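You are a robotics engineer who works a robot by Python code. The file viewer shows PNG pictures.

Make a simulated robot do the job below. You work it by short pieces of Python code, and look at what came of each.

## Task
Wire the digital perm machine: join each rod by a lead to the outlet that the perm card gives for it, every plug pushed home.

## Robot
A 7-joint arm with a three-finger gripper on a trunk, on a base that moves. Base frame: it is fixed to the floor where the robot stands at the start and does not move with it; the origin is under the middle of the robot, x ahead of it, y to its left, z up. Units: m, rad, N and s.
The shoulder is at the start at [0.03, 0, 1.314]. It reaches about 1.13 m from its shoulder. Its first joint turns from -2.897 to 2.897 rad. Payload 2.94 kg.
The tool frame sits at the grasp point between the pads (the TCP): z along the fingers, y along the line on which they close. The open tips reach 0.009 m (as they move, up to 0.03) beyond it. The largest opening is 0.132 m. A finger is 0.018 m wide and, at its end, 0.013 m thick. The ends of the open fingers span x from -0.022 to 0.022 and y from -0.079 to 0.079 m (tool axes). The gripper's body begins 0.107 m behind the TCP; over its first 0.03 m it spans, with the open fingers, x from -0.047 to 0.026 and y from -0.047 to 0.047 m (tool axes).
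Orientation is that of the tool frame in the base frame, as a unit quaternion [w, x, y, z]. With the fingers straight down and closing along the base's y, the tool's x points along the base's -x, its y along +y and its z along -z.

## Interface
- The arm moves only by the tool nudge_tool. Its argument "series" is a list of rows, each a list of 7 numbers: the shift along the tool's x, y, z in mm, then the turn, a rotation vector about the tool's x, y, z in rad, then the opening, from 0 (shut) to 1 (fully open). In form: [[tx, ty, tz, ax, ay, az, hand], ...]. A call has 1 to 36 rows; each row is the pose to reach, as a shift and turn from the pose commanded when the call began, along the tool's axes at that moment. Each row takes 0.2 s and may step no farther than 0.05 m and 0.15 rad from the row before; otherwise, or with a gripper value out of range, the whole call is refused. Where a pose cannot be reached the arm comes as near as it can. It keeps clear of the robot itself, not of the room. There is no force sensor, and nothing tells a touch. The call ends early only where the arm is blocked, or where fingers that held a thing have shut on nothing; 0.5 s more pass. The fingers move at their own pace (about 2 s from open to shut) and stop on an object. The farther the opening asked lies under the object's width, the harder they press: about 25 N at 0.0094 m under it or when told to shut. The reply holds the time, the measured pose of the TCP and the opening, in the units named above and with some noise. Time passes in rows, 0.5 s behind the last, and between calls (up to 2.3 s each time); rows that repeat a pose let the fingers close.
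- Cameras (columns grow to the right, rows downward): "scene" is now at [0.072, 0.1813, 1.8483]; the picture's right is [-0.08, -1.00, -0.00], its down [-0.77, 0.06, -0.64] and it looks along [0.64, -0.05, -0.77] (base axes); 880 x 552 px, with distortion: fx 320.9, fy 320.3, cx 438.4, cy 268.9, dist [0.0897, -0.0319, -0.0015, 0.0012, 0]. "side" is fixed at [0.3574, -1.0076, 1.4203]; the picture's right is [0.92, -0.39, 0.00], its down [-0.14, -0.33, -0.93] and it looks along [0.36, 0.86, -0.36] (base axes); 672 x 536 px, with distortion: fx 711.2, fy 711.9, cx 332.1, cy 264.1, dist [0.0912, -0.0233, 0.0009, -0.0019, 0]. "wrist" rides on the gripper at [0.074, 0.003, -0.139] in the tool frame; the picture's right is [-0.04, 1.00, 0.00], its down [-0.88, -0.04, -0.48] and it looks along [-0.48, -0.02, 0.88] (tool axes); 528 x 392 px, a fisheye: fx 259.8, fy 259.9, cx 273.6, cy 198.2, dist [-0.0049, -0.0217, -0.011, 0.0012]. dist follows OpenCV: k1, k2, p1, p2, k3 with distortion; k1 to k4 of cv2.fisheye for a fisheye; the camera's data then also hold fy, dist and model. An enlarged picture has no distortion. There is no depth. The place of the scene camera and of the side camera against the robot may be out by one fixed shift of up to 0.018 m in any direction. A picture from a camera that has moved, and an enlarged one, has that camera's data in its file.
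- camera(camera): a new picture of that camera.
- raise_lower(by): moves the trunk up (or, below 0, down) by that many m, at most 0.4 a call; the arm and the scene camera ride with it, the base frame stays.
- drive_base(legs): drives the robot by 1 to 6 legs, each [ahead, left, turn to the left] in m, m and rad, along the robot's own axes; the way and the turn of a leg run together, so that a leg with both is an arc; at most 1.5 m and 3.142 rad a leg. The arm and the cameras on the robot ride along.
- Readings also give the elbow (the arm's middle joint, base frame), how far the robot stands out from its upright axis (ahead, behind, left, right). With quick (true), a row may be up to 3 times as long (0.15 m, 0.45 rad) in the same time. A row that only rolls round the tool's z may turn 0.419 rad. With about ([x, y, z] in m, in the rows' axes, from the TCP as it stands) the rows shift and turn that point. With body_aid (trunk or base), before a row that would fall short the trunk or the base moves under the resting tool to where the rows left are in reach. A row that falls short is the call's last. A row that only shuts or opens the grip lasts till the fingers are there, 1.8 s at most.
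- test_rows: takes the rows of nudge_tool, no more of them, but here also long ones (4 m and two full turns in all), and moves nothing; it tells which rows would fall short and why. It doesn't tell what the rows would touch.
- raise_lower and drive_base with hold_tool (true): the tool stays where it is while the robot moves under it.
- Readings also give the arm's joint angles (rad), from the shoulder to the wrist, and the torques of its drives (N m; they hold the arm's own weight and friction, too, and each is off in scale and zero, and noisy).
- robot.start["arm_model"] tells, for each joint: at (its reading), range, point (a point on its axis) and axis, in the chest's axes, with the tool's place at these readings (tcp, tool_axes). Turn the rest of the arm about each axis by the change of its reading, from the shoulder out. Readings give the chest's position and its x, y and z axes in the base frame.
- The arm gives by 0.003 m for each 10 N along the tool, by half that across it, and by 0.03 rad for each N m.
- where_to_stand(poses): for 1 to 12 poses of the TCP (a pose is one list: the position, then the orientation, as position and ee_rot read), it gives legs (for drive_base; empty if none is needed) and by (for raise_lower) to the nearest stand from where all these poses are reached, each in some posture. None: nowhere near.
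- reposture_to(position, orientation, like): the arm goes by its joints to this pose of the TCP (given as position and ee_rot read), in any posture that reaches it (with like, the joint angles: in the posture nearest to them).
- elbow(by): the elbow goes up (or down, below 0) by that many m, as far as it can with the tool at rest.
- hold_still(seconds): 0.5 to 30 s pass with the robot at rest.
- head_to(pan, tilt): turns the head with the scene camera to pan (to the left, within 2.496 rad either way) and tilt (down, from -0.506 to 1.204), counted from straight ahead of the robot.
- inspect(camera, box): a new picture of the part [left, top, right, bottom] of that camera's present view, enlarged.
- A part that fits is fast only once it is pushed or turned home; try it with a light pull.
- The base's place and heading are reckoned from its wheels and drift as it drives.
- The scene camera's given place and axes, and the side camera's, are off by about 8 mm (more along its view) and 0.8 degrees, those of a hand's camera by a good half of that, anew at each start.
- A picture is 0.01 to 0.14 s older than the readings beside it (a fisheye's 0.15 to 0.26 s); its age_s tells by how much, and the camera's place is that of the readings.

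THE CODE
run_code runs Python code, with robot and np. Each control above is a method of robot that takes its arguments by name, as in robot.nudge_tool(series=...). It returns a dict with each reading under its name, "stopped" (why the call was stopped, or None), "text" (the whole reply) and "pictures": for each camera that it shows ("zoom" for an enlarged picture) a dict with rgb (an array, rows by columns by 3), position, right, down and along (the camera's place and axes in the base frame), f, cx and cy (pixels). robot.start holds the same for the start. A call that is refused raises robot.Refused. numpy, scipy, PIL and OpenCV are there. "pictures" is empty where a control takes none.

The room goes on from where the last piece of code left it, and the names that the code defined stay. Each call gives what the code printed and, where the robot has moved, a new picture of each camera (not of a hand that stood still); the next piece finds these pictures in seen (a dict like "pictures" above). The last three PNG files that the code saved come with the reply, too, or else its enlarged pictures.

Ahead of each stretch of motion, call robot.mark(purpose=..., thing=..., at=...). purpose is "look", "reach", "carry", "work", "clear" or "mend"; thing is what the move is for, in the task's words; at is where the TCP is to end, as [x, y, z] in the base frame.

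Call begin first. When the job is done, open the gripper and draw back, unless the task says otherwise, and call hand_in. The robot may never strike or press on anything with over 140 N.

Request:
begin()

```text
The code runs in /workdir/runs/start0.
time_s: 0.0
position: [0.4881, -0.2179, 1.1819]
ee_rot: [-0.001, 0.0, 1.0, 0.0]
gripper_width: 0.132
joint angles: [0.449, 0.129, 0.393, 1.815, 0.002, 0.803, -0.449]
joint torques: [1.08, -30.93, -28.28, -8.53, 0.01, -0.05, -0.23]
elbow: [0.1894, -0.0775, 1.7067]
trunk travel left (down, up): [-0.378, 0.162]
robot x, y, heading: [-0.0004, 0.0002, -0.0]
stands out: [0.553, 0.27, 0.271, 0.307]
chest position: [0.0036, -0.0002, 1.3124]
chest axes: [[1.0, 0.0, -0.0037], [0.0, 1.0, 0.0006], [0.0037, -0.0006, 1.0]]
head pan, tilt: [-0.08, 0.873]
at 0 s; pictures: scene, wrist, side
```

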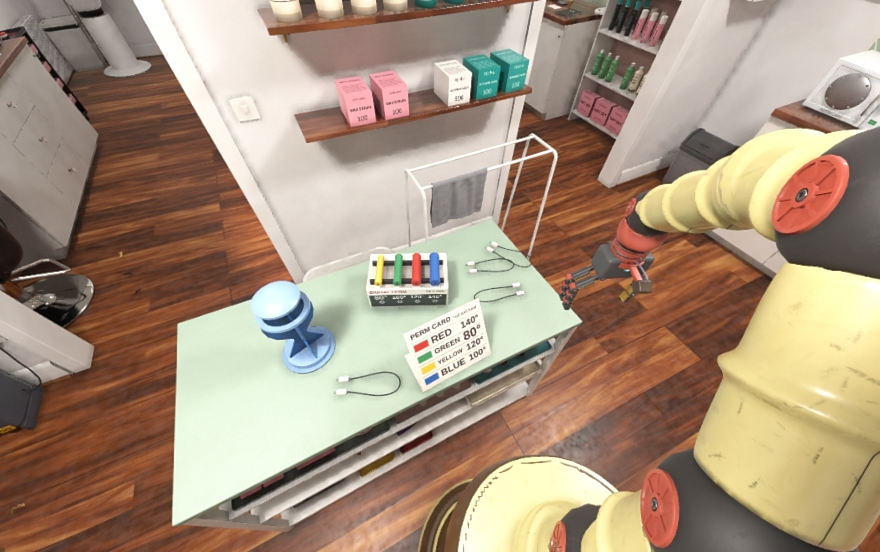

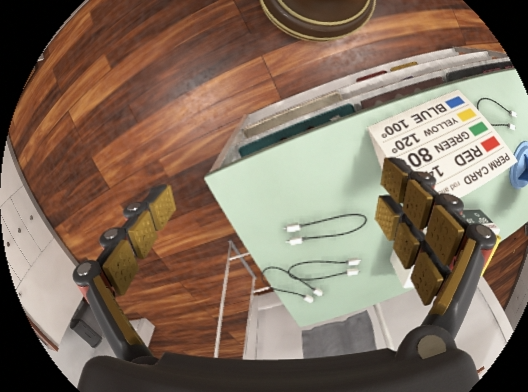

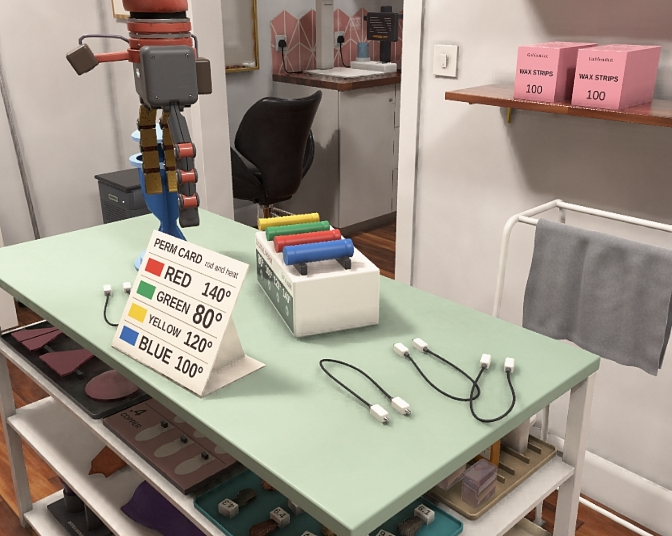

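```python
print(robot.start.keys())
print(robot.start['arm_model'])
for k,v in robot.start['pictures'].items():
    print(k,{a:b for a,b in v.items() if a!='rgb'})
r=robot.inspect(camera='scene',box=[350,235,470,325])
z1=r['pictures']['zoom']; print({a:b for a,b in z1.items() if a!='rgb'}, z1['rgb'].shape)
r=robot.inspect(camera='side',box=[240,195,400,345])
z2=r['pictures']['zoom']
r=robot.inspect(camera='side',box=[305,310,535,440])
z3=r['pictures']['zoom']
```

```text
dict_keys(['stopped', 'text', 'time_s', 'position', 'ee_rot', 'gripper_width', 'joint angles', 'joint torques', 'elbow', 'trunk travel left (down, up)', 'robot x, y, heading', 'stands out', 'chest position', 'chest axes', 'head pan, tilt', 'pictures', 'arm_model'])
{'at': [0.44785, 0.12881, 0.39287, 1.81532, 0.00157, 0.80233, -0.44907], 'range': [[-2.86234, 2.86234], [-1.46608, 2.05949], [-0.45379, 1.65806], [0.03491, 2.56563], [-2.86234, 2.86234], [-2.00713, 2.00713], [-3.00197, 3.00197]], 'point': [[0.0257, 0.0007, -0.1768], [0.0251, 0.0008, 0.0012], [0.0501, -0.0115, 0.223], [0.1824, -0.0753, 0.3967], [0.2944, -0.129, 0.3355], [0.4774, -0.2167, 0.1417], [0.4779, -0.2168, 0.0717]], 'axis': [[0.0037, -0.0006, -1.0], [0.4331, 0.9014, 0.0011], [0.4331, 0.9014, 0.0011], [0.4331, 0.9014, 0.0011], [0.6521, -0.3125, -0.6907], [0.434, 0.9009, 0.0022], [0.0064, -0.0006, -1.0]], 'slides': [False, False, False, False, False, False, False], 'tcp': [0.4791, -0.2169, -0.1263], 'tool_axes': [[-1.0, -0.0001, -0.0064], [-0.0001, 1.0, -0.0006], [0.0064, -0.0006, -1.0]]}
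scene {'position': array([0.072 , 0.1813, 1.8483]), 'right': array([-8.000e-02, -9.968e-01, -3.000e-04]), 'down': array([-0.7658,  0.0617, -0.6401]), 'along': array([ 0.6381, -0.051 , -0.7683]), 'f': 320.9, 'cx': 438.4, 'cy': 268.9, 'fy': 320.3, 'dist': array([ 0.0897, -0.0319, -0.0015,  0.0012,  0.    ]), 'model': 'radial', 'age_s': 0.096}
wrist {'position': array([ 0.4131, -0.2148,  1.3211]), 'right': array([4.230e-02, 9.991e-01, 8.000e-04]), 'down': array([ 0.8796, -0.0376,  0.4743]), 'along': array([ 0.4739, -0.0194, -0.8803]), 'f': 259.8, 'cx': 273.6, 'cy': 198.2, 'fy': 259.9, 'dist': array([-0.0049, -0.0217, -0.011 ,  0.0012]), 'model': 'fisheye', 'age_s': 0.178}
side {'position': array([ 0.3574, -1.0076,  1.4203]), 'right': array([ 0.9229, -0.385 ,  0.    ]), 'down': array([-0.1384, -0.3317, -0.9332]), 'along': array([ 0.3593,  0.8612, -0.3594]), 'f': 711.2, 'cx': 332.1, 'cy': 264.1, 'fy': 711.9, 'dist': array([ 0.0912, -0.0233,  0.0009, -0.0019,  0.    ]), 'model': 'radial', 'age_s': 0.104}
{'position': array([0.072 , 0.1813, 1.8483]), 'right': array([-8.000e-02, -9.968e-01, -3.000e-04]), 'down': array([-0.7658,  0.0617, -0.6401]), 'along': array([ 0.6381, -0.051 , -0.7683]), 'f': 1956.1, 'cx': 611.6, 'cy': 206.5, 'age_s': 0.096} (548, 880, 3)
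at 0 s; pictures: 002_zoom.png, 003_zoom.png, 004_zoom.png
```

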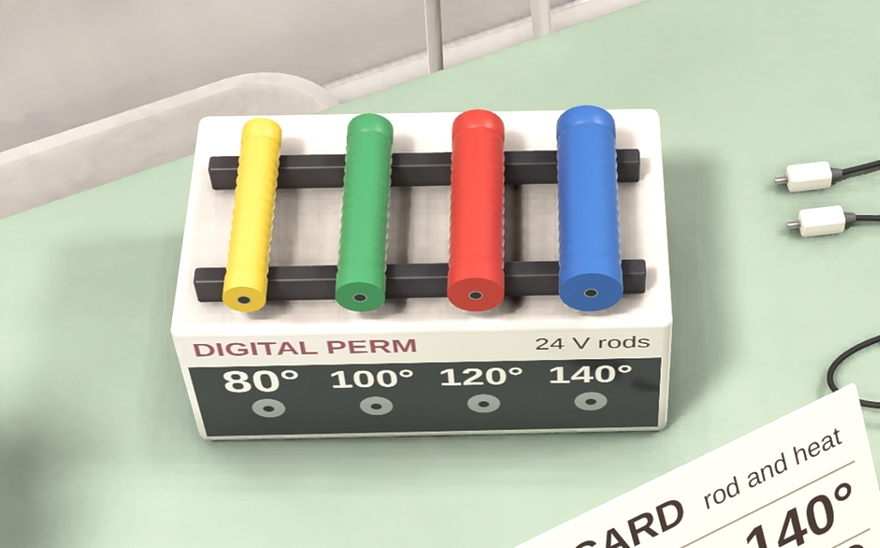

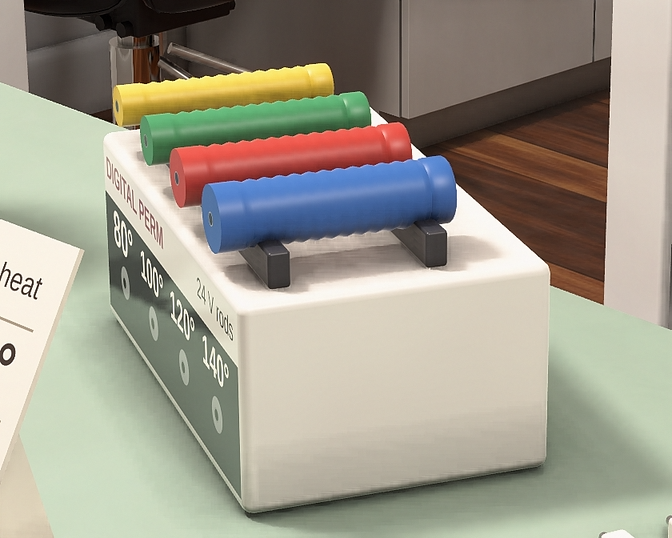

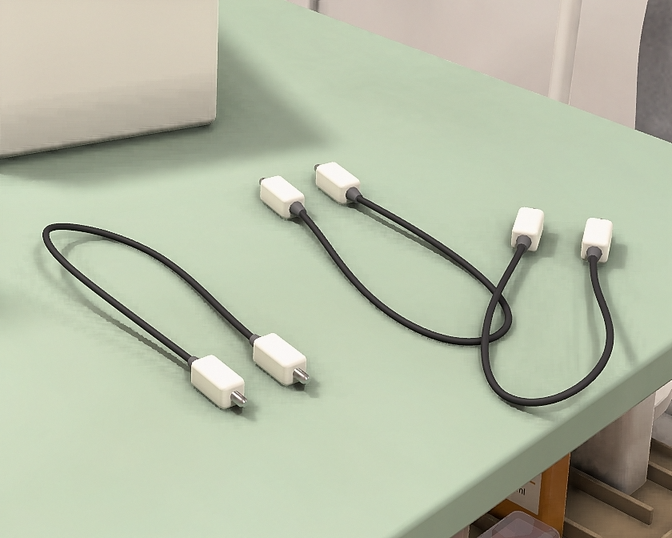

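```python
r=robot.inspect(camera='scene',box=[390,290,510,400]); z4=r['pictures']['zoom']
r=robot.inspect(camera='scene',box=[455,235,545,310]); z5=r['pictures']['zoom']
r=robot.inspect(camera='scene',box=[320,355,420,415]); z6=r['pictures']['zoom']
for z in (z2,z3,z4,z5,z6): print(z['f'],z['cx'],z['cy'],z['rgb'].shape)
```

```text
2554.6 379.1 247.7 (538, 672, 3)
2089.3 79.4 -54.6 (538, 672, 3)
1619.6 382.3 -106.6 (548, 880, 3)
2346.0 -6.2 247.7 (548, 880, 3)
2866.3 1042.4 -749.9 (548, 880, 3)
at 0 s; pictures: 005_zoom.png, 006_zoom.png, 007_zoom.png
```

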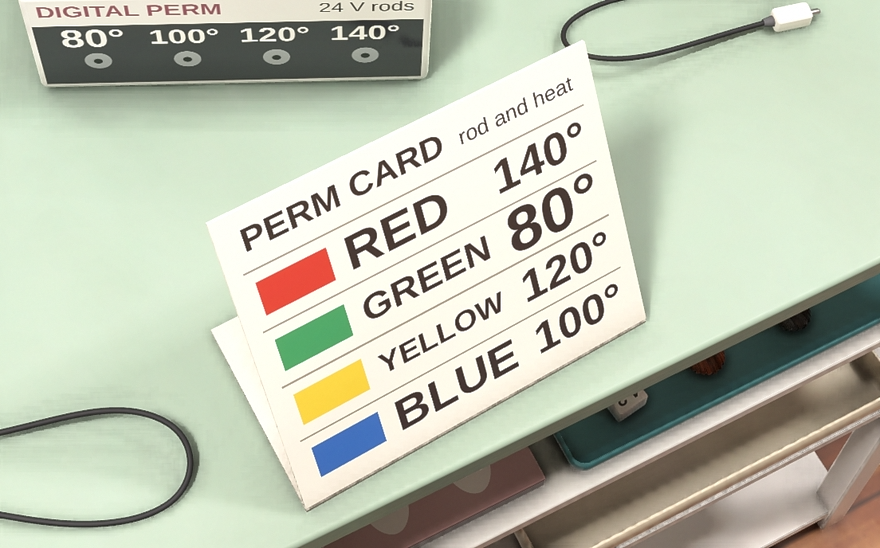

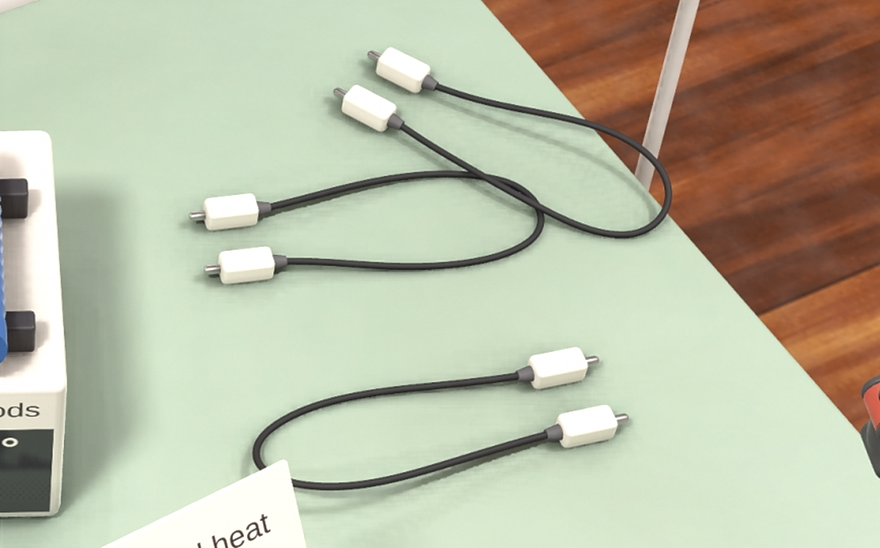

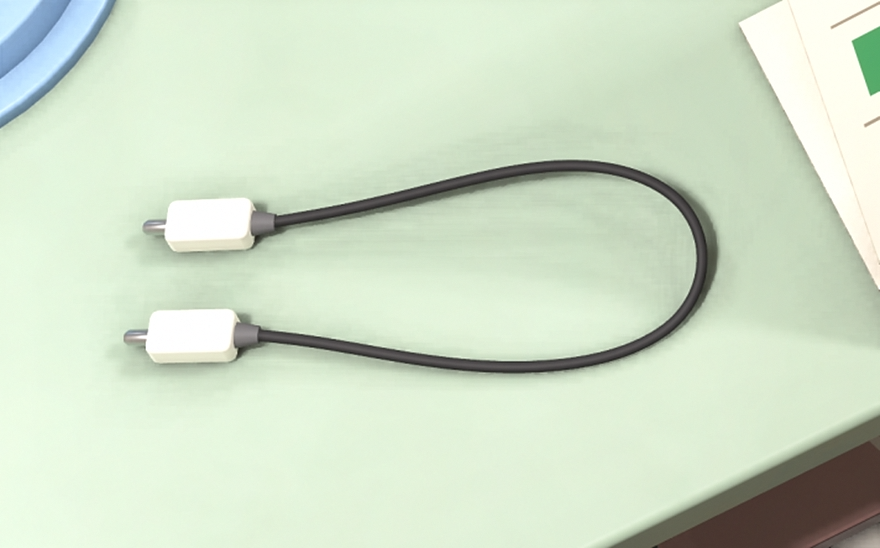

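```python
import cv2, os
from PIL import Image, ImageDraw
from scipy.spatial.transform import Rotation as Rot
from scipy.optimize import least_squares
np.set_printoptions(precision=4,suppress=True,linewidth=160)
def camR(p): return np.stack([p['right'],p['down'],p['along']],1)
def K(p): return np.array([[p['f'],0,p['cx']],[0,p.get('fy',p['f']),p['cy']],[0,0,1.]])
def norm_xy(p,uv):
    uv=np.array(uv,float).reshape(-1,1,2)
    m=p.get('model')
    if m=='fisheye': x=cv2.fisheye.undistortPoints(uv,K(p),np.array(p['dist'],float))
    elif m=='radial': x=cv2.undistortPoints(uv,K(p),np.array(p['dist'],float))
    else: x=(uv-[p['cx'],p['cy']])/p['f']
    return x.reshape(-1,2)
def ray(p,uv):
    x=norm_xy(p,uv)[0]; d=camR(p)@np.array([x[0],x[1],1.]); return np.array(p['position']),d/np.linalg.norm(d)
def proj(p,X):
    X=np.array(X,float).reshape(-1,3); c=(X-p['position'])@camR(p)
    m=p.get('model')
    if m=='fisheye': u=cv2.fisheye.projectPoints(c.reshape(-1,1,3),np.zeros(3),np.zeros(3),K(p),np.array(p['dist'],float))[0]
    elif m=='radial': u=cv2.projectPoints(c,np.zeros(3),np.zeros(3),K(p),np.array(p['dist'],float))[0]
    else: u=c[:,:2]/c[:,2:]*p['f']+[p['cx'],p['cy']]
    return u.reshape(-1,2)
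def tri(obs):
    A=np.zeros((3,3));b=np.zeros(3);rs=[ray(p,uv) for p,uv in obs]
    for o,d in rs:
        M=np.eye(3)-np.outer(d,d);A+=M;b+=M@o
    X=np.linalg.solve(A,b)
    return X,[float(np.linalg.norm(np.cross(X-o,d))) for o,d in rs]
def onz(p,uv,z):
    o,d=ray(p,uv); return o+d*(z-o[2])/d[2]
pts={'y':((244,299.5),(117.5,106)),'g':((360,297),(146.5,141)),'r':((475,295),(177,178)),'b':((591,292.5),(210.5,219)),
'80':((268.5,408),(125.5,283)),'100':((376,406),(153.5,324)),'120':((483.5,403.5),(183.5,368)),'140':((591,401),(217,414))}
for k,(a,b) in pts.items(): print(k,*tri([(z1,a),(z2,b)]))
for k,(a,b) in {'A1':((628,417),(245,402)),'A2':((598,359),(307,379)),'B1':((286,262),(303,213)),'B2':((271,207),(358,198)),'C1':((402,125),(522,247)),'C2':((437,86),(593,260))}.items(): print(k,*tri([(z5,a),(z3,b)]))
r=robot.inspect(camera='wrist',box=[250,200,380,310]); w1=r['pictures']['zoom']
r=robot.inspect(camera='wrist',box=[400,80,528,250]); w2=r['pictures']['zoom']
r=robot.inspect(camera='side',box=[50,10,290,245]); s1=r['pictures']['zoom']
for z in (w1,w2,s1): print({a:b for a,b in z.items() if a!='rgb'},z['rgb'].shape)
print(r['text'])
```

```text
y [0.7535 0.3347 0.9696] [0.002336024048836764, 0.0023360240488371413]
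g [0.75   0.2696 0.9693] [0.0022017152714857973, 0.0022017152714855835]
r [0.7461 0.2049 0.9695] [0.002181451384473117, 0.0021814513844729475]
b [0.7423 0.1395 0.9696] [0.0019652379072789654, 0.001965237907279114]
80 [0.7543 0.3358 0.86  ] [0.0025506779914432095, 0.0025506779914431822]
100 [0.7505 0.2708 0.8597] [0.002443522778884829, 0.002443522778884953]
120 [0.7467 0.2056 0.8599] [0.002189595423349345, 0.0021895954233493455]
140 [0.743  0.1404 0.8607] [0.0024163713620140082, 0.002416371362013658]
A1 [ 0.7764 -0.2144  0.8297] [0.0021650474501337122, 0.002165047450133806]
A2 [ 0.8154 -0.2078  0.8298] [0.0018507767417429474, 0.0018507767417426319]
B1 [ 0.898  -0.0498  0.8289] [0.00232660884870096, 0.0023266088487010742]
B2 [ 0.937  -0.0474  0.8303] [0.0015398089356825342, 0.001539808935682692]
C1 [ 0.9944 -0.1346  0.8299] [0.0014032946657129414, 0.0014032946657127619]
C2 [ 1.024  -0.1616  0.8295] [0.0010069544147174809, 0.0010069544147174776]
{'position': array([ 0.4131, -0.2148,  1.3211]), 'right': array([0.0423, 0.9991, 0.0008]), 'down': array([ 0.8796, -0.0376,  0.4743]), 'along': array([ 0.4739, -0.0194, -0.8803]), 'f': 932.7, 'cx': 90.5, 'cy': 30.9, 'age_s': 0.178} (528, 528, 3)
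{'position': array([ 0.4131, -0.2148,  1.3211]), 'right': array([0.0423, 0.9991, 0.0008]), 'down': array([ 0.8796, -0.0376,  0.4743]), 'along': array([ 0.4739, -0.0194, -0.8803]), 'f': 212.2, 'cx': 72.7, 'cy': 454.9, 'age_s': 0.178} (528, 528, 3)
{'position': array([ 0.3574, -1.0076,  1.4203]), 'right': array([ 0.9229, -0.385 ,  0.    ]), 'down': array([-0.1384, -0.3317, -0.9332]), 'along': array([ 0.3593,  0.8612, -0.3594]), 'f': 1646.1, 'cx': 705.4, 'cy': 581.3, 'age_s': 0.104} (538, 672, 3)
2.31 times; it has an f, cx and cy of its own
at 0 s; pictures: 008_zoom.png, 009_zoom.png, 010_zoom.png
```

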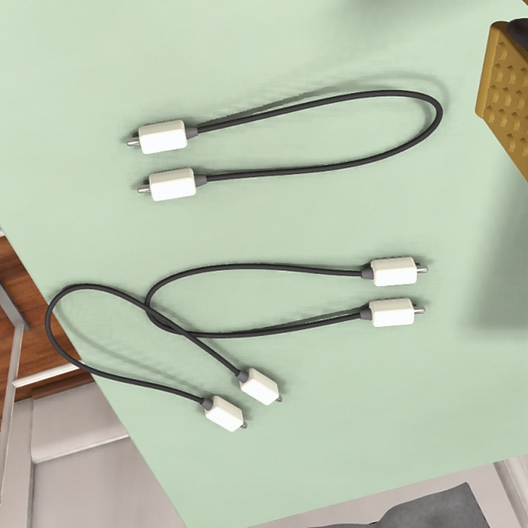

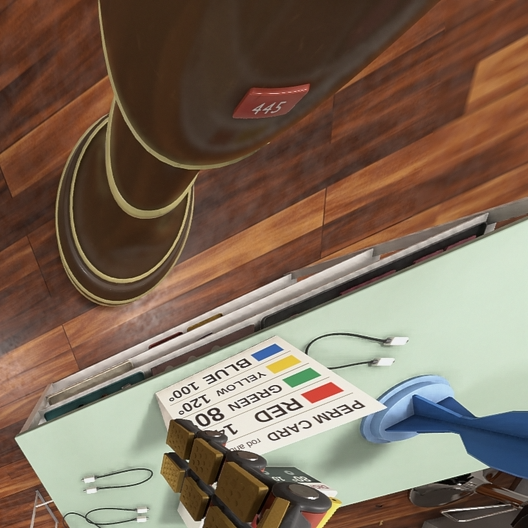

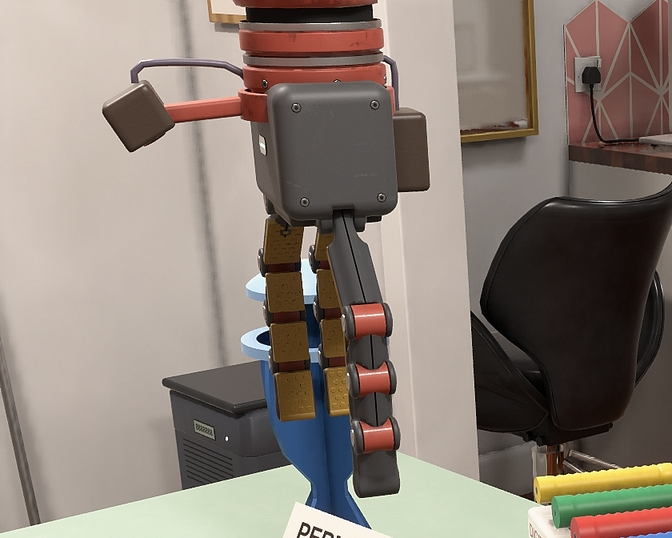

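```python
S0=robot.start['pictures']
def zoom(cam,X,half=None,pic=None):
    p=pic if pic is not None else robot.camera(camera=cam)['pictures'][cam]
    u=proj(p,X)[0]; H,W=p['rgb'].shape[:2]
    if half is None: half=W/12
    hv=half*H/W
    b=[max(0,u[0]-half),max(0,u[1]-hv),min(W,u[0]+half),min(H,u[1]+hv)]
    return robot.inspect(camera=cam,box=[int(round(v)) for v in b])['pictures']['zoom']
za=zoom('side',[0.80,-0.185,0.83],45)
zb=zoom('scene',[0.80,-0.185,0.83],25)
zc=zoom('wrist',[0.80,-0.185,0.83],25)
for z in (za,zb,zc): print(z['f'],z['cx'],z['cy'])
sc,sd=S0['scene'],S0['side']
print('card TR',tri([(z4,(583,41)),(sd,(251,260))]))
print('card TL',tri([(z4,(207,223)),(sd,(155,230))]))
print('card BR',tri([(z4,(646,320)),(sd,(202,396))]))
print('card BL',tri([(z4,(307,510)),(sd,(112,343))]))
print('card foot R',onz(sd,(266,364),0.82),'L',onz(z4,(211,329),0.82))
for u in [(581,321),(492,217),(177,323),(172,524)]: print('table',onz(sc,u,0.82))
print('blue base',onz(sc,(308,349),0.825),onz(sc,(335,345),0.825), 'top',onz(sc,(277,300),1.1))
for u in [(143,227),(274,222),(124,338),(259,335),(703,260)]: print('D',onz(z6,u,0.83))
```

```text
5330.6 -119.0 -803.0
4926.6 -757.7 -3.3
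1969.7 112.2 -79.9
card TR (array([0.639 , 0.0112, 1.0193]), [0.005872386354766215, 0.005872386354766297])
card TL (array([0.5322, 0.2461, 1.0126]), [0.0031690259038950346, 0.0031690259038950875])
card BR (array([ 0.5395, -0.0341,  0.8242]), [0.00437842454858428, 0.004378424548584446])
card BL (array([0.4314, 0.2009, 0.8264]), [0.0054632794117157315, 0.0054632794117158])
card foot R [0.6692 0.0345 0.82  ] L [0.5538 0.259  0.82  ]
table [ 0.6396 -0.3805  0.82  ]
table [ 1.2284 -0.1687  0.82  ]
table [0.7507 1.0525 0.82  ]
table [0.173  0.8219 0.82  ]
blue base [0.6041 0.5824 0.825 ] [0.6107 0.4944 0.825 ] top [0.6173 0.5847 1.1   ]
D [0.4872 0.4733 0.83  ]
D [0.4853 0.4264 0.83  ]
D [0.4477 0.4752 0.83  ]
D [0.445 0.428 0.83 ]
D [0.4591 0.2723 0.83  ]
at 0 s; pictures: 012_zoom.png, 014_zoom.png, 016_zoom.png
```

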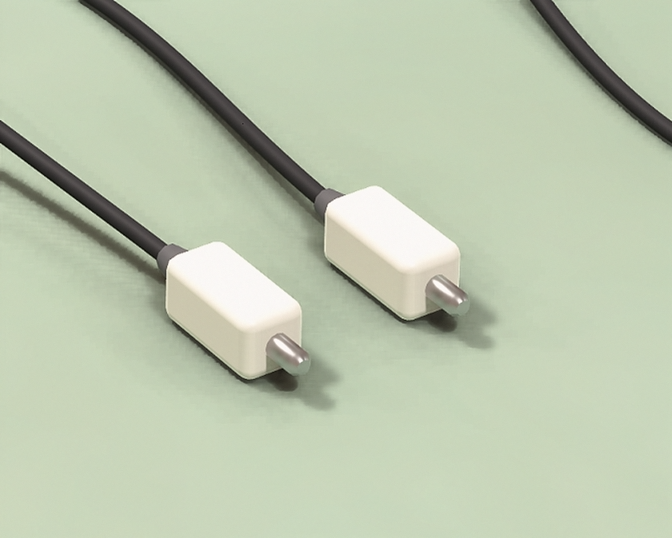

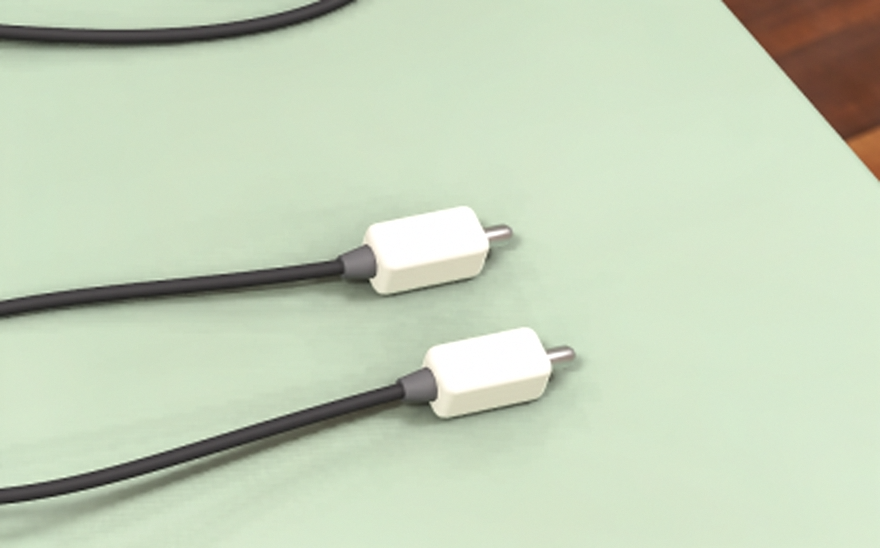

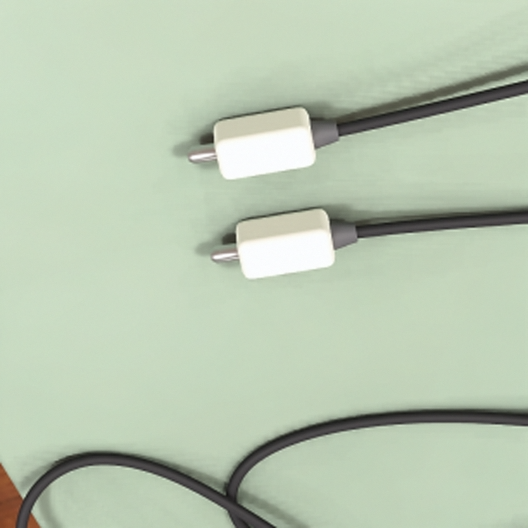

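```python
from scipy import ndimage as ndi
from scipy.spatial import ConvexHull
def q2R(q): return Rot.from_quat([q[1],q[2],q[3],q[0]]).as_matrix()
def R2q(R):
    q=Rot.from_matrix(R).as_quat(); return [q[3],q[0],q[1],q[2]]
def Rz(a): return Rot.from_rotvec([0,0,a]).as_matrix()
def Ry(a): return Rot.from_rotvec([0,a,0]).as_matrix()
def Rx(a): return Rot.from_rotvec([a,0,0]).as_matrix()
R0=np.diag([-1.,1,-1])
def toolR(yaw,tilt): return Rz(yaw)@Ry(-tilt)@R0   # pin along yaw, camera behind the plug
def body_mask(z,seed,thr=-6,vmin=140):
    im=ndi.gaussian_filter(z['rgb'].astype(float),(1,1,0))
    m=((im[...,0]-im[...,1])>thr)&(im[...,1]>vmin)
    k=max(3,int(0.0075*z['f']/np.linalg.norm(z['position']-seed)))
    m=cv2.morphologyEx(m.astype(np.uint8),cv2.MORPH_OPEN,cv2.getStructuringElement(cv2.MORPH_ELLIPSE,(k|1,k|1)))
    l,n=ndi.label(m); u=proj(z,seed)[0].round().astype(int)
    return l==l[u[1],u[0]]
SG=np.array([[a,b,c] for a in(-1,1) for b in(-1,1) for c in(-1,1)],float)
def box_support(z,C,R,dims,rr,dirs):
    P=C+(SG*(np.array(dims)/2-rr))@R.T; u=proj(z,P); d=(P-z['position'])@z['along']
    xy=(u-[z['cx'],z['cy']])/z['f']
    return (u@dirs.T+(rr*z['f']/d)[:,None]*np.sqrt(1+(xy@dirs.T)**2)).max(0)
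ang=np.linspace(0,2*np.pi,48,endpoint=False); DIRS=np.stack([np.cos(ang),np.sin(ang)],1)
def mask_support(m):
    v,u=np.nonzero(m); return (np.stack([u,v],1)@DIRS.T).max(0)+0.3
for name,us in {'A1':[(234,310),(487,372),(265,143)],'A2':[(392,253),(426,250),(285,243)]}.items():
    zs=[za,zb,zc]; seeds=[onz(z,u,0.83) for z,u in zip(zs,us)]
    sup=[mask_support(body_mask(z,s)) for z,s in zip(zs,seeds)]
    def res(x):
        return np.concatenate([box_support(z,np.array([x[5+2*i],x[6+2*i],0.83]),Rz(x[0]),x[1:4],x[4],DIRS)-sup[i] for i,z in enumerate(zs)])
    s=least_squares(res,[-1.7,.03,.016,.016,.002]+[v for s_ in seeds for v in s_[:2]],x_scale=[1]+[.01]*10,loss='soft_l1')
    print(name,s.x,np.std(s.fun), tri([(z,u) for z,u in zip(zs,us)]))
print('leg',onz(sc,(528,397),0),onz(sc,(291,521),0.1))
poses=[list(p)+R2q(toolR(y,0.1)) for p,y in [((1.0,-0.12,0.853),0.85),((1.035,-0.15,0.853),0.85),((0.937,-0.03,0.853),1.57),((0.78,-0.18,0.853),-1.7),((0.445,0.445,0.853),1.53),((0.72,0.335,0.885),-0.06),((0.72,0.14,1.0),-0.06)]]
print(robot.where_to_stand(poses=poses)['text'])
```

```text
A1 [-1.4102  0.03    0.0165  0.016   0.0051  0.7742 -0.1901  0.7694 -0.1902  0.7556 -0.1831] 1.9577568122168398 (array([ 0.7697, -0.1873,  0.8254]), [0.006769819107517169, 0.004585968451602077, 0.010157946239228471])
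A2 [-1.42    0.0299  0.0163  0.0157  0.0049  0.8133 -0.1836  0.8087 -0.1839  0.7935 -0.1769] 1.7137029045822576 (array([ 0.8089, -0.181 ,  0.8251]), [0.006728693399288053, 0.004670746170302303, 0.010325219619931814])
leg [ 0.6431 -0.3619  0.    ] [0.2069 0.788  0.1   ]
legs: [[0.225, -0.15, 0.0]]
by: -0.1
at 0 s; pictures: scene, wrist, side
```

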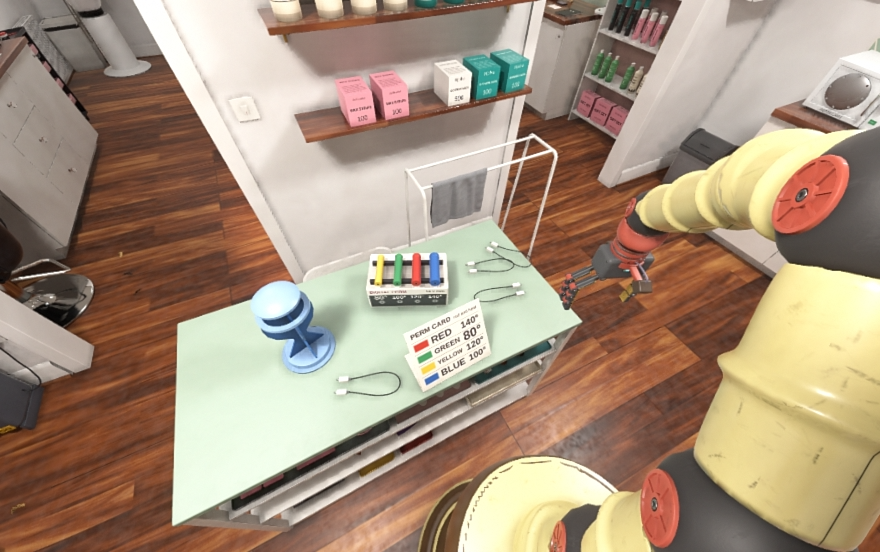

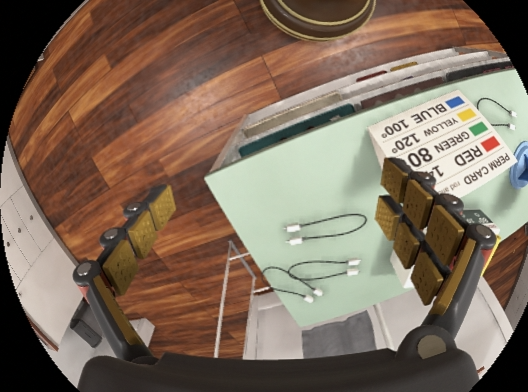

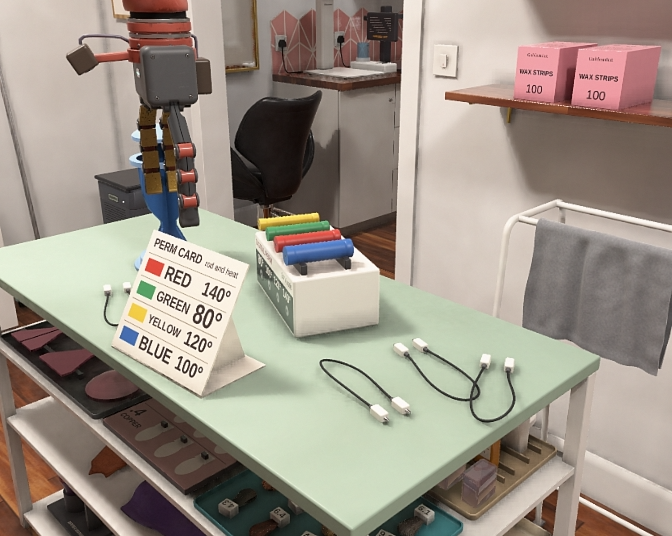

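```python
for i in range(3):
    r=robot.camera(camera='wrist'); print(list(r.keys()), r['pictures']['wrist']['position'], r['pictures']['wrist']['along'])
th=0.37
V=np.array([[np.sin(th),-(1-np.cos(th))],[1-np.cos(th),np.sin(th)]])/th
leg=np.linalg.solve(V,[0.15,-0.17]); print(leg)
end=Rz(th)@np.array([0.488,-0.218,1.182])+[0.15,-0.17,0]
robot.mark(purpose='reach',thing='first lead',at=[float(v) for v in end])
last=robot.drive_base(legs=[[float(leg[0]),float(leg[1]),th]])
print(last['text'])
```

```text
['stopped', 'text', 'taken', 'pictures'] [ 0.4131 -0.2148  1.3211] [ 0.4739 -0.0194 -0.8803]
['stopped', 'text', 'taken', 'pictures'] [ 0.4131 -0.2148  1.3211] [ 0.4739 -0.0194 -0.8803]
['stopped', 'text', 'taken', 'pictures'] [ 0.4131 -0.2148  1.3211] [ 0.4739 -0.0194 -0.8803]
[ 0.1168 -0.1958]
time_s: 2.2
position: [0.6881, -0.194, 1.1807]
ee_rot: [-0.002, -0.19, 0.982, 0.0]
gripper_width: 0.132
joint angles: [0.449, 0.131, 0.393, 1.813, 0.002, 0.805, -0.449]
joint torques: [1.2, -32.34, -28.6, -8.35, 0.15, -0.11, -0.25]
elbow: [0.3601, -0.1722, 1.7077]
trunk travel left (down, up): [-0.378, 0.162]
robot x, y, heading: [0.1546, -0.172, 0.38]
stands out: [0.555, 0.27, 0.27, 0.308]
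chest position: [0.1582, -0.1734, 1.3132]
chest axes: [[0.928, 0.3726, -0.0045], [-0.3726, 0.928, 0.0013], [0.0046, 0.0004, 1.0]]
head pan, tilt: [-0.08, 0.873]
at 2 s; pictures: scene, wrist, side
```

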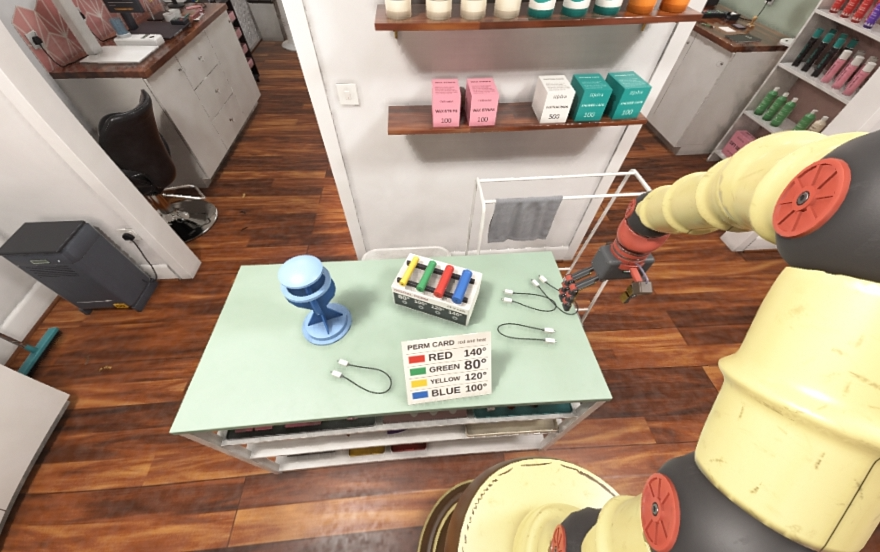

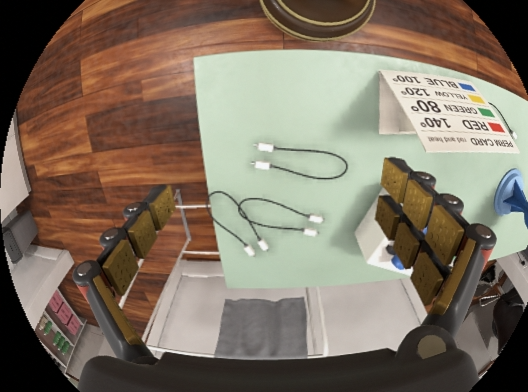

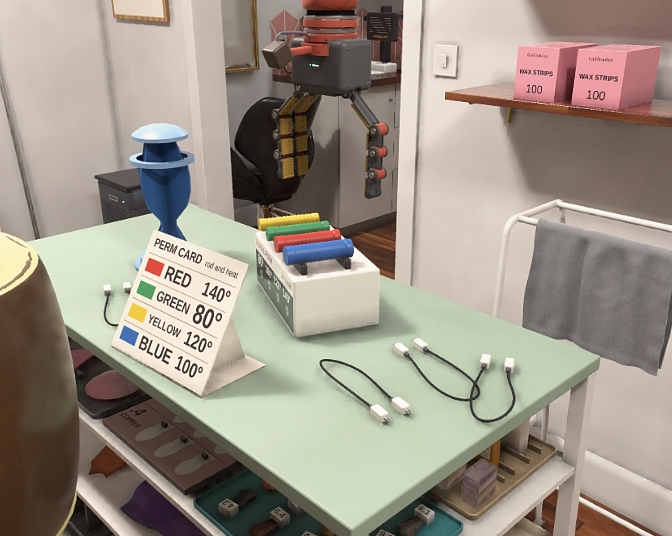

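```python
def fit_plug(z,C,yaw,show=None):
    C=np.array(C,float)
    im=ndi.gaussian_filter(z['rgb'].astype(float),(1,1,0))
    m=((im[...,0]-im[...,1])>-6)&(im[...,1]>140)&((im[...,0]-im[...,2])<60)
    k=max(3,int(0.0075*z['f']/((C-z['position'])@z['along'])))
    m=cv2.morphologyEx(m.astype(np.uint8),cv2.MORPH_OPEN,cv2.getStructuringElement(cv2.MORPH_ELLIPSE,(k|1,k|1)))
    l,n=ndi.label(m); u=proj(z,C)[0]
    cs=np.array(ndi.center_of_mass(m,l,range(1,n+1)))[:,::-1]
    i=np.argmin(np.linalg.norm(cs-u,axis=1)); mm=l==i+1
    sup=mask_support(mm); c0=onz(z,cs[i],C[2])
    s=least_squares(lambda x:box_support(z,x[:3],Rz(x[3]),(0.03,0.0163,0.0158),0.0049,DIRS)-sup,list(c0)+[yaw],x_scale=[.01]*3+[1],loss='soft_l1')
    return s.x[:3],s.x[3],proj(z,s.x[:3])[0],float(np.std(s.fun))
LM={'A1':[0.772,-0.19,0.83],'A2':[0.811,-0.184,0.83],'B1':[0.897,-0.027,0.83],'B2':[0.935,-0.025,0.83],'C1':[1.009,-0.117,0.83],'C2':[1.039,-0.144,0.83],'D1':[0.446,0.451,0.83],'D2':[0.486,0.45,0.83]}
YAW={'A1':-1.41,'A2':-1.42,'B1':1.6,'B2':1.6,'C1':0.85,'C2':0.85,'D1':1.53,'D2':1.53}
for k,(a,b) in pts.items(): LM[k]=tri([(z1,a),(z2,b)])[0]
LM={k:np.array(v,float) for k,v in LM.items()}
VIEWS={};OBS=[]
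def addobs(vid,cam,z,name,uv,sig):
    VIEWS.setdefault(vid,dict(cam=cam,p=np.array(z['position']),R=Rot.from_matrix(camR(z)).as_matrix()))
    OBS.append((vid,name,norm_xy(z,uv)[0],sig))
for cam,vid in (('wrist','w1'),('scene','s1'),('side','side')):
    for k in YAW:
        if cam!='scene' and k[0]=='D': continue
        z=zoom(cam,LM[k],pic=seen[cam])
        seed=LM[k]+([-0.012,0.005,0] if cam=='wrist' else 0)
        c,y,u,e=fit_plug(z,seed,YAW[k]); print(cam,k,onz(z,u,0.83),c,round(y,3),round(e,2))
        addobs(vid,cam,z,k,u,1/z['f'])
zs1=zoom('scene',[0.75,0.235,0.91],55,pic=seen['scene'])
zs2=zoom('side',[0.75,0.235,0.915],62,pic=seen['side'])
zs3=robot.inspect(camera='side',box=[200,0,450,210])['pictures']['zoom']
```

```text
wrist A1 [ 0.7639 -0.184   0.83  ] [ 0.7657 -0.1835  0.824 ] -1.397 0.56
wrist A2 [ 0.8018 -0.1776  0.83  ] [ 0.8039 -0.1771  0.8243] -1.407 0.56
wrist B1 [ 0.8832 -0.0247  0.83  ] [ 0.8884 -0.0209  0.8205] 1.649 0.82
wrist B2 [ 0.9216 -0.0219  0.83  ] [ 0.9287 -0.0172  0.8186] 1.658 0.7
wrist C1 [ 0.9942 -0.1121  0.83  ] [ 1.0219 -0.1042  0.7939] 0.877 1.13
wrist C2 [ 1.0223 -0.1379  0.83  ] [ 1.0422 -0.1339  0.8058] 0.886 1.21
scene A1 [ 0.7687 -0.1872  0.83  ] [ 0.7583 -0.1836  0.8472] -1.396 0.77
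scene A2 [ 0.808 -0.181  0.83 ] [ 0.8022 -0.1792  0.8389] -1.407 0.73
scene B1 [ 0.8923 -0.0234  0.83  ] [ 0.8771 -0.0224  0.8509] 1.666 0.57
scene B2 [ 0.9314 -0.0203  0.83  ] [ 0.9136 -0.0193  0.8532] 1.666 0.45
scene C1 [ 1.0057 -0.113   0.83  ] [ 0.9825 -0.1093  0.8577] 0.851 0.69
scene C2 [ 1.0347 -0.1392  0.83  ] [ 1.0082 -0.1344  0.8606] 0.863 0.56
scene D1 [0.4469 0.4545 0.83  ] [0.4473 0.4553 0.8284] 1.525 0.8
scene D2 [0.4863 0.4525 0.83  ] [0.4893 0.4565 0.8207] 1.546 0.72
side A1 [ 0.7743 -0.1901  0.83  ] [ 0.7739 -0.1907  0.8305] -1.401 2.03
side A2 [ 0.8133 -0.1835  0.83  ] [ 0.8108 -0.188   0.8333] -1.405 2.07
side B1 [ 0.898  -0.0241  0.83  ] [0.9294 0.0332 0.7957] 1.63 3.21
side B2 [ 0.9376 -0.0211  0.83  ] [0.9668 0.0287 0.8003] 1.621 3.19
side C1 [ 1.0155 -0.1113  0.83  ] [1.1761 0.1076 0.6859] 0.703 3.11
side C2 [ 1.0453 -0.1371  0.83  ] [1.2142 0.0768 0.685 ] 0.728 3.06
at 2 s; pictures: 044_zoom.png, 045_zoom.png, 046_zoom.png
```

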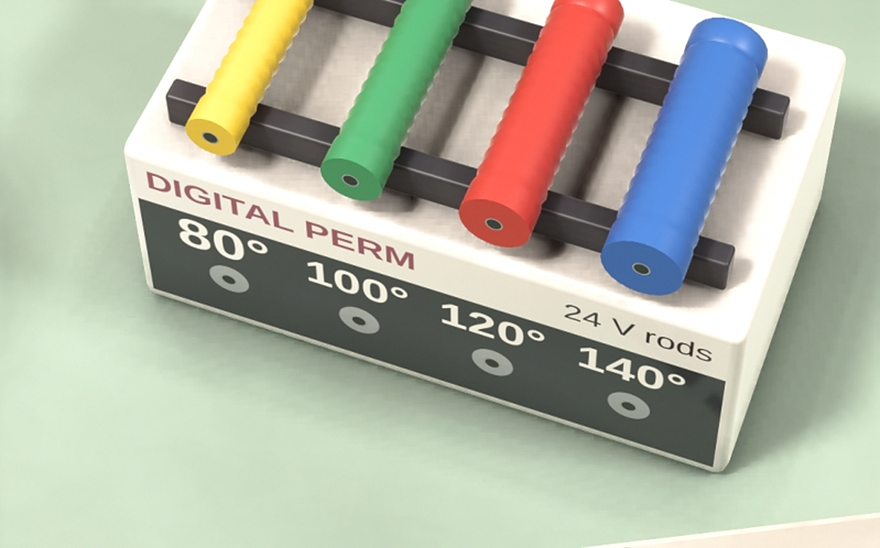

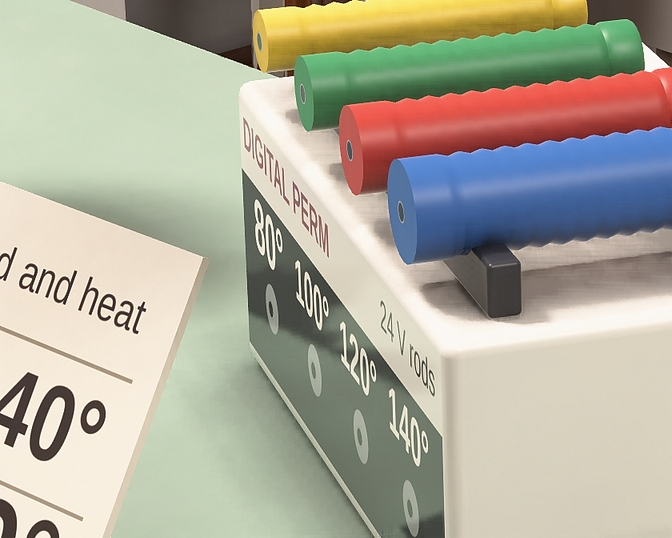

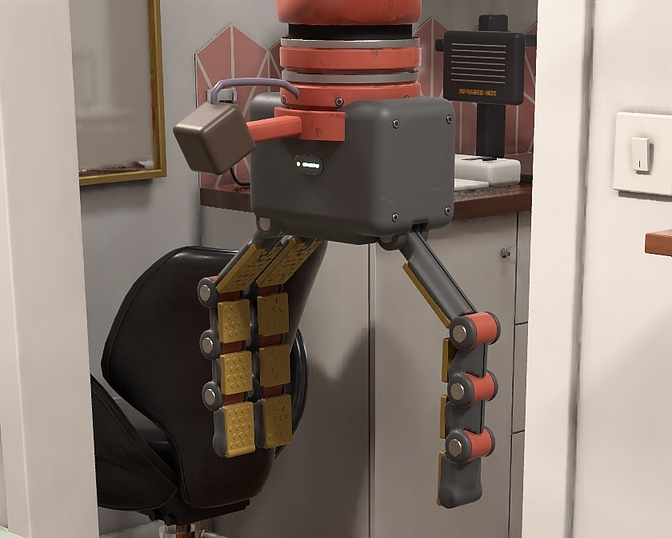

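```python
def spot(z,uv,X,rad=0.0036,nrm=None):
    # centre of the dark socket hole by matched filter (dark disc in brighter ring)
    nrm=-0.058 if nrm is None else nrm
    ey=np.array([-np.sin(nrm),np.cos(nrm),0]);ez=np.array([0,0,1.])
    u0=proj(z,X)[0];J=np.stack([proj(z,X+ey*.001)[0]-u0,proj(z,X+ez*.001)[0]-u0],1)*1000
    g=z['rgb'].astype(float).max(2)
    a=np.linspace(0,2*np.pi,32,endpoint=False);c=np.stack([np.cos(a),np.sin(a)],1)
    inn=np.concatenate([c*r for r in(.0012,.002,.0025)])@J.T; out=np.concatenate([c*r for r in(.0038,.0043)])@J.T
    def score(P):
        f=lambda o:ndi.map_coordinates(g,[(P[:,None,1]+o[None,:,1]),(P[:,None,0]+o[None,:,0])],order=1,mode='nearest').mean(1)
        return f(out)-f(inn)
    best=np.array(uv,float)
    for w in (max(4,np.abs(J).max()*0.003),1.0):
        G=np.stack(np.meshgrid(np.linspace(-w,w,25),np.linspace(-w,w,25)),-1).reshape(-1,2)+best
        s=score(G);best=G[np.argmax(s)]
    return best,s.max()
SK=['y','g','r','b','80','100','120','140']
for k,u in zip(SK,[(211,138),(350,180),(494,224),(641,269),(229,279),(359,320),(492,363),(628,406)]):
    b,s=spot(zs1,u,LM[k]); addobs('s1','scene',zs1,k,b,0.5/zs1['f']); print(k,b,round(s))
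for k,u in zip(SK,[(259,40),(303,93),(349,150),(401,211),(272,309),(315,370),(361,436),(411,507)]):
    b,s=spot(zs2,u,LM[k]); addobs('side','side',zs2,k,b,0.7/zs2['f']); print(k,b,round(s))
for k in SK:
    b,s=spot(z1,pts[k][0],LM[k]); addobs('s0','scene',z1,k,b,0.5/z1['f'])
def fit_plug(z,C,yaw,thr=-9):
    C=np.array(C,float)
    im=ndi.gaussian_filter(z['rgb'].astype(float),(1,1,0))
    m=((im[...,0]-im[...,1])>thr)&(im[...,1]>130)&((im[...,0]-im[...,2])<60)
    k=max(3,int(0.0075*z['f']/((C-z['position'])@z['along'])))
    m=cv2.morphologyEx(m.astype(np.uint8),cv2.MORPH_OPEN,cv2.getStructuringElement(cv2.MORPH_ELLIPSE,(k|1,k|1)))
    l,n=ndi.label(m); u=proj(z,C)[0]
    cs=np.array(ndi.center_of_mass(m,l,range(1,n+1)))[:,::-1]
    i=np.argmin(np.linalg.norm(cs-u,axis=1)); mm=l==i+1
    sup=mask_support(mm); c0=onz(z,cs[i],C[2])
    s=least_squares(lambda x:box_support(z,x[:3],Rz(x[3]),(0.03,0.0163,0.0158),0.0049,DIRS)-sup,list(c0)+[yaw],x_scale=[.01]*3+[1],loss='soft_l1')
    return s.x[:3],s.x[3],proj(z,s.x[:3])[0],float(np.std(s.fun))
OBS[:]=[o for o in OBS if not(o[0]=='side' and o[1] in YAW)]
for k in YAW:
    z=zoom('side',LM[k],pic=seen['side']); c,y,u,e=fit_plug(z,LM[k],YAW[k],-3); c2,y2,u2,e2=fit_plug(z,LM[k],YAW[k],-1.5)
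    print(k,c,round(y,3),round(e,2),c2,round(e2,2))
    addobs('side','side',z,k,u if e<e2 else u2,max(1.5,min(e,e2))/z['f'])
    z=z6 if k[0]=='D' else z5
    c,y,u,e=fit_plug(z,LM[k],YAW[k],-6); addobs('s0','scene',z,k,u,1/z['f'])
    if k[0]!='D':
        c,y,u,e=fit_plug(w1,LM[k]+([-0.02,0.007,0] if k[0]=='A' else [-0.026,0.003,0]),YAW[k],-6); addobs('w0','wrist',w1,k,u,1/w1['f']); print('   w0',u,e)
CAL={c:np.zeros(6) for c in('wrist','scene','side')}
def run_ba(verbose=True):
    names=sorted({o[1] for o in OBS if o[1] not in SK}); vids=[v for v in VIEWS if v!='side']
    def unpack(x):
        cal={c:x[6*i:6*i+6] for i,c in enumerate(('wrist','scene','side'))}
        odo=x[18:21]; m=x[21:28]; zt=x[28]; L={}
        ey=np.array([-np.sin(m[3]),np.cos(m[3]),0]); ex=np.array([np.cos(m[3]),np.sin(m[3]),0])
        for i,k in enumerate(SK): L[k]=m[:3]+ey*(1.5-i%4)*m[4]+((np.array([0,0,m[5]])+ex*m[6]) if i<4 else 0)
        for i,k in enumerate(names): L[k]=x[29+3*i:32+3*i]
        o=29+3*len(names); vn={v:x[o+6*i:o+6*i+6] for i,v in enumerate(vids)}
        return cal,odo,m,zt,L,vn
    def res(x):
        cal,odo,m,zt,L,vn=unpack(x); P={}
        for v,d in VIEWS.items():
            c=cal[d['cam']]+vn.get(v,0); p=d['p']+d['R']@c[:3]; R=d['R']@Rot.from_rotvec(c[3:]).as_matrix()
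            if v in('w0','s0'): p=Rz(odo[2])@p+[odo[0],odo[1],0]; R=Rz(odo[2])@R
            P[v]=(p,R)
        r=[]
        for v,k,xy,s in OBS:
            c=(L[k]-P[v][0])@P[v][1]; r.append((c[:2]/c[2]-xy)/s)
        r+=[cal['wrist']/([.004]*3+[.006]*3),cal['scene']/([.012]*3+[.012]*3),cal['side']/([.014]*3+[.014]*3),odo/[.004,.004,.006]]
        r+=[vn[v]/([.0005]*3+[.002]*3) for v in vids]
        r+=[[(L[k][2]-zt)/.0003 for k in names if k[0] in 'ABCD'],[(m[4]-.065)/.0001,(m[5]-.11)/.0002,m[6]/.001]]
        return np.concatenate(r)
    x0=np.concatenate([np.zeros(21),[.748,.238,.86,-.058,.065,.11,0,.83]]+[LM[k] for k in names]+[np.zeros(6*len(vids))])
    s=least_squares(res,x0,x_scale=0.01,loss='soft_l1',f_scale=2.5)
    cal,odo,m,zt,L,vn=unpack(s.x); sdv=np.sqrt(np.diag(np.linalg.inv(s.jac.T@s.jac)))
    CAL.update(cal); LM.update(L); global MY,ZP,VN; MY=m[3]; ZP=zt; VN=vn
    if verbose:
        print('cal',cal,'\nsd wrist',sdv[:6],'odo',odo,'\nmachine',m,sdv[21:25],'plug z',round(zt,4),round(sdv[28],4),'rms',np.std(s.fun[:2*len(OBS)]).round(2))
        print('worst',[(OBS[i//2][:2],round(s.fun[i],1)) for i in np.argsort(-abs(s.fun[:2*len(OBS)]))[:5]])
def cor(z,cam,vid=None):
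    c=CAL[cam]+(VN[vid] if vid else 0);R=Rot.from_matrix(camR(z)).as_matrix(); o=dict(z); o['position']=z['position']+R@c[:3]
    R=R@Rot.from_rotvec(c[3:]).as_matrix(); o['right'],o['down'],o['along']=R.T; return o
run_ba(); print({k:LM[k] for k in YAW})
```

```text
y [209.861  137.3888] 132
g [349.75   180.0833] 83
r [493.2763 223.8333] 110
b [640.6772 268.5105] 93
80 [228.3424 279.2409] 91
100 [358.4134 320.5032] 91
120 [491.4838 362.6505] 89
140 [628.     405.8333] 86
y [258.9167  41.2619] 78
g [302.3467  94.0566] 41
r [349.1667 150.3227] 86
b [400.5467 211.6667] 68
80 [270.5399 308.9022] 89
100 [313.1471 370.25  ] 51
120 [359.1664 436.3333] 53
140 [409.4306 508.    ] 50
A1 [ 0.7756 -0.1872  0.828 ] -1.403 1.72 [ 0.779  -0.1806  0.8232] 1.7
   w0 [162.0304 136.0433] 0.9807903999607065
A2 [ 0.8134 -0.1831  0.8298] -1.406 1.75 [ 0.8194 -0.1722  0.8221] 1.72
   w0 [171.9803 183.3881] 0.5639721940732181
B1 [0.9344 0.0422 0.7902] 1.623 3.08 [0.9446 0.0608 0.7791] 2.95
   w0 [393.393 270.422] 0.6954512827422723
B2 [0.9755 0.0437 0.7912] 1.616 3.0 [0.9845 0.0588 0.7822] 2.88
   w0 [391.4685 311.2864] 0.6088600510267187
C1 [1.176  0.1073 0.686 ] 0.771 2.94 [1.1813 0.1139 0.6814] 2.79
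   w0 [259.7259 386.0193] 0.8863079106662448
C2 [1.2257 0.0912 0.6751] 0.784 2.78 [1.2363 0.1045 0.666 ] 2.55
   w0 [224.688  412.8845] 0.807032091908328
D1 [0.5073 1.1975 0.5329] 1.153 3.02 [0.508  1.2067 0.5291] 2.89
D2 [0.5665 1.1989 0.531 ] 1.039 2.82 [0.5639 1.173  0.5415] 2.84
cal {'wrist': array([-0.0012,  0.001 , -0.0017,  0.0007, -0.0036, -0.0027]), 'scene': array([-0.0168,  0.0095,  0.0096, -0.0017,  0.009 , -0.0054]), 'side': array([ 0.0004,  0.0072, -0.0005, -0.0058, -0.0062,  0.0007])} 
sd wrist [0.0036 0.0036 0.0037 0.0041 0.0044 0.0046] odo [0.0005 0.0003 0.0003] 
machine [ 0.7429  0.2452  0.8433 -0.0487  0.065   0.1099 -0.0003] [0.0045 0.0042 0.0044 0.005 ] plug z 0.8131 0.0044 rms 0.54
worst [(('side', 'C2'), np.float64(2.8)), (('side', 'D1'), np.float64(1.9)), (('side', 'D2'), np.float64(1.9)), (('side', 'C1'), np.float64(1.9)), (('side', 'D1'), np.float64(-1.3))]
{'A1': array([ 0.7696, -0.1856,  0.8129]), 'A2': array([ 0.8089, -0.1792,  0.813 ]), 'B1': array([ 0.8927, -0.0204,  0.8131]), 'B2': array([ 0.9324, -0.0173,  0.8131]), 'C1': array([ 1.0081, -0.1109,  0.8132]), 'C2': array([ 1.0375, -0.1375,  0.8132]), 'D1': array([0.4442, 0.4584, 0.8132]), 'D2': array([0.4836, 0.4562, 0.8132])}
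at 2 s; pictures: 052_zoom.png, 053_zoom.png, 054_zoom.png
```

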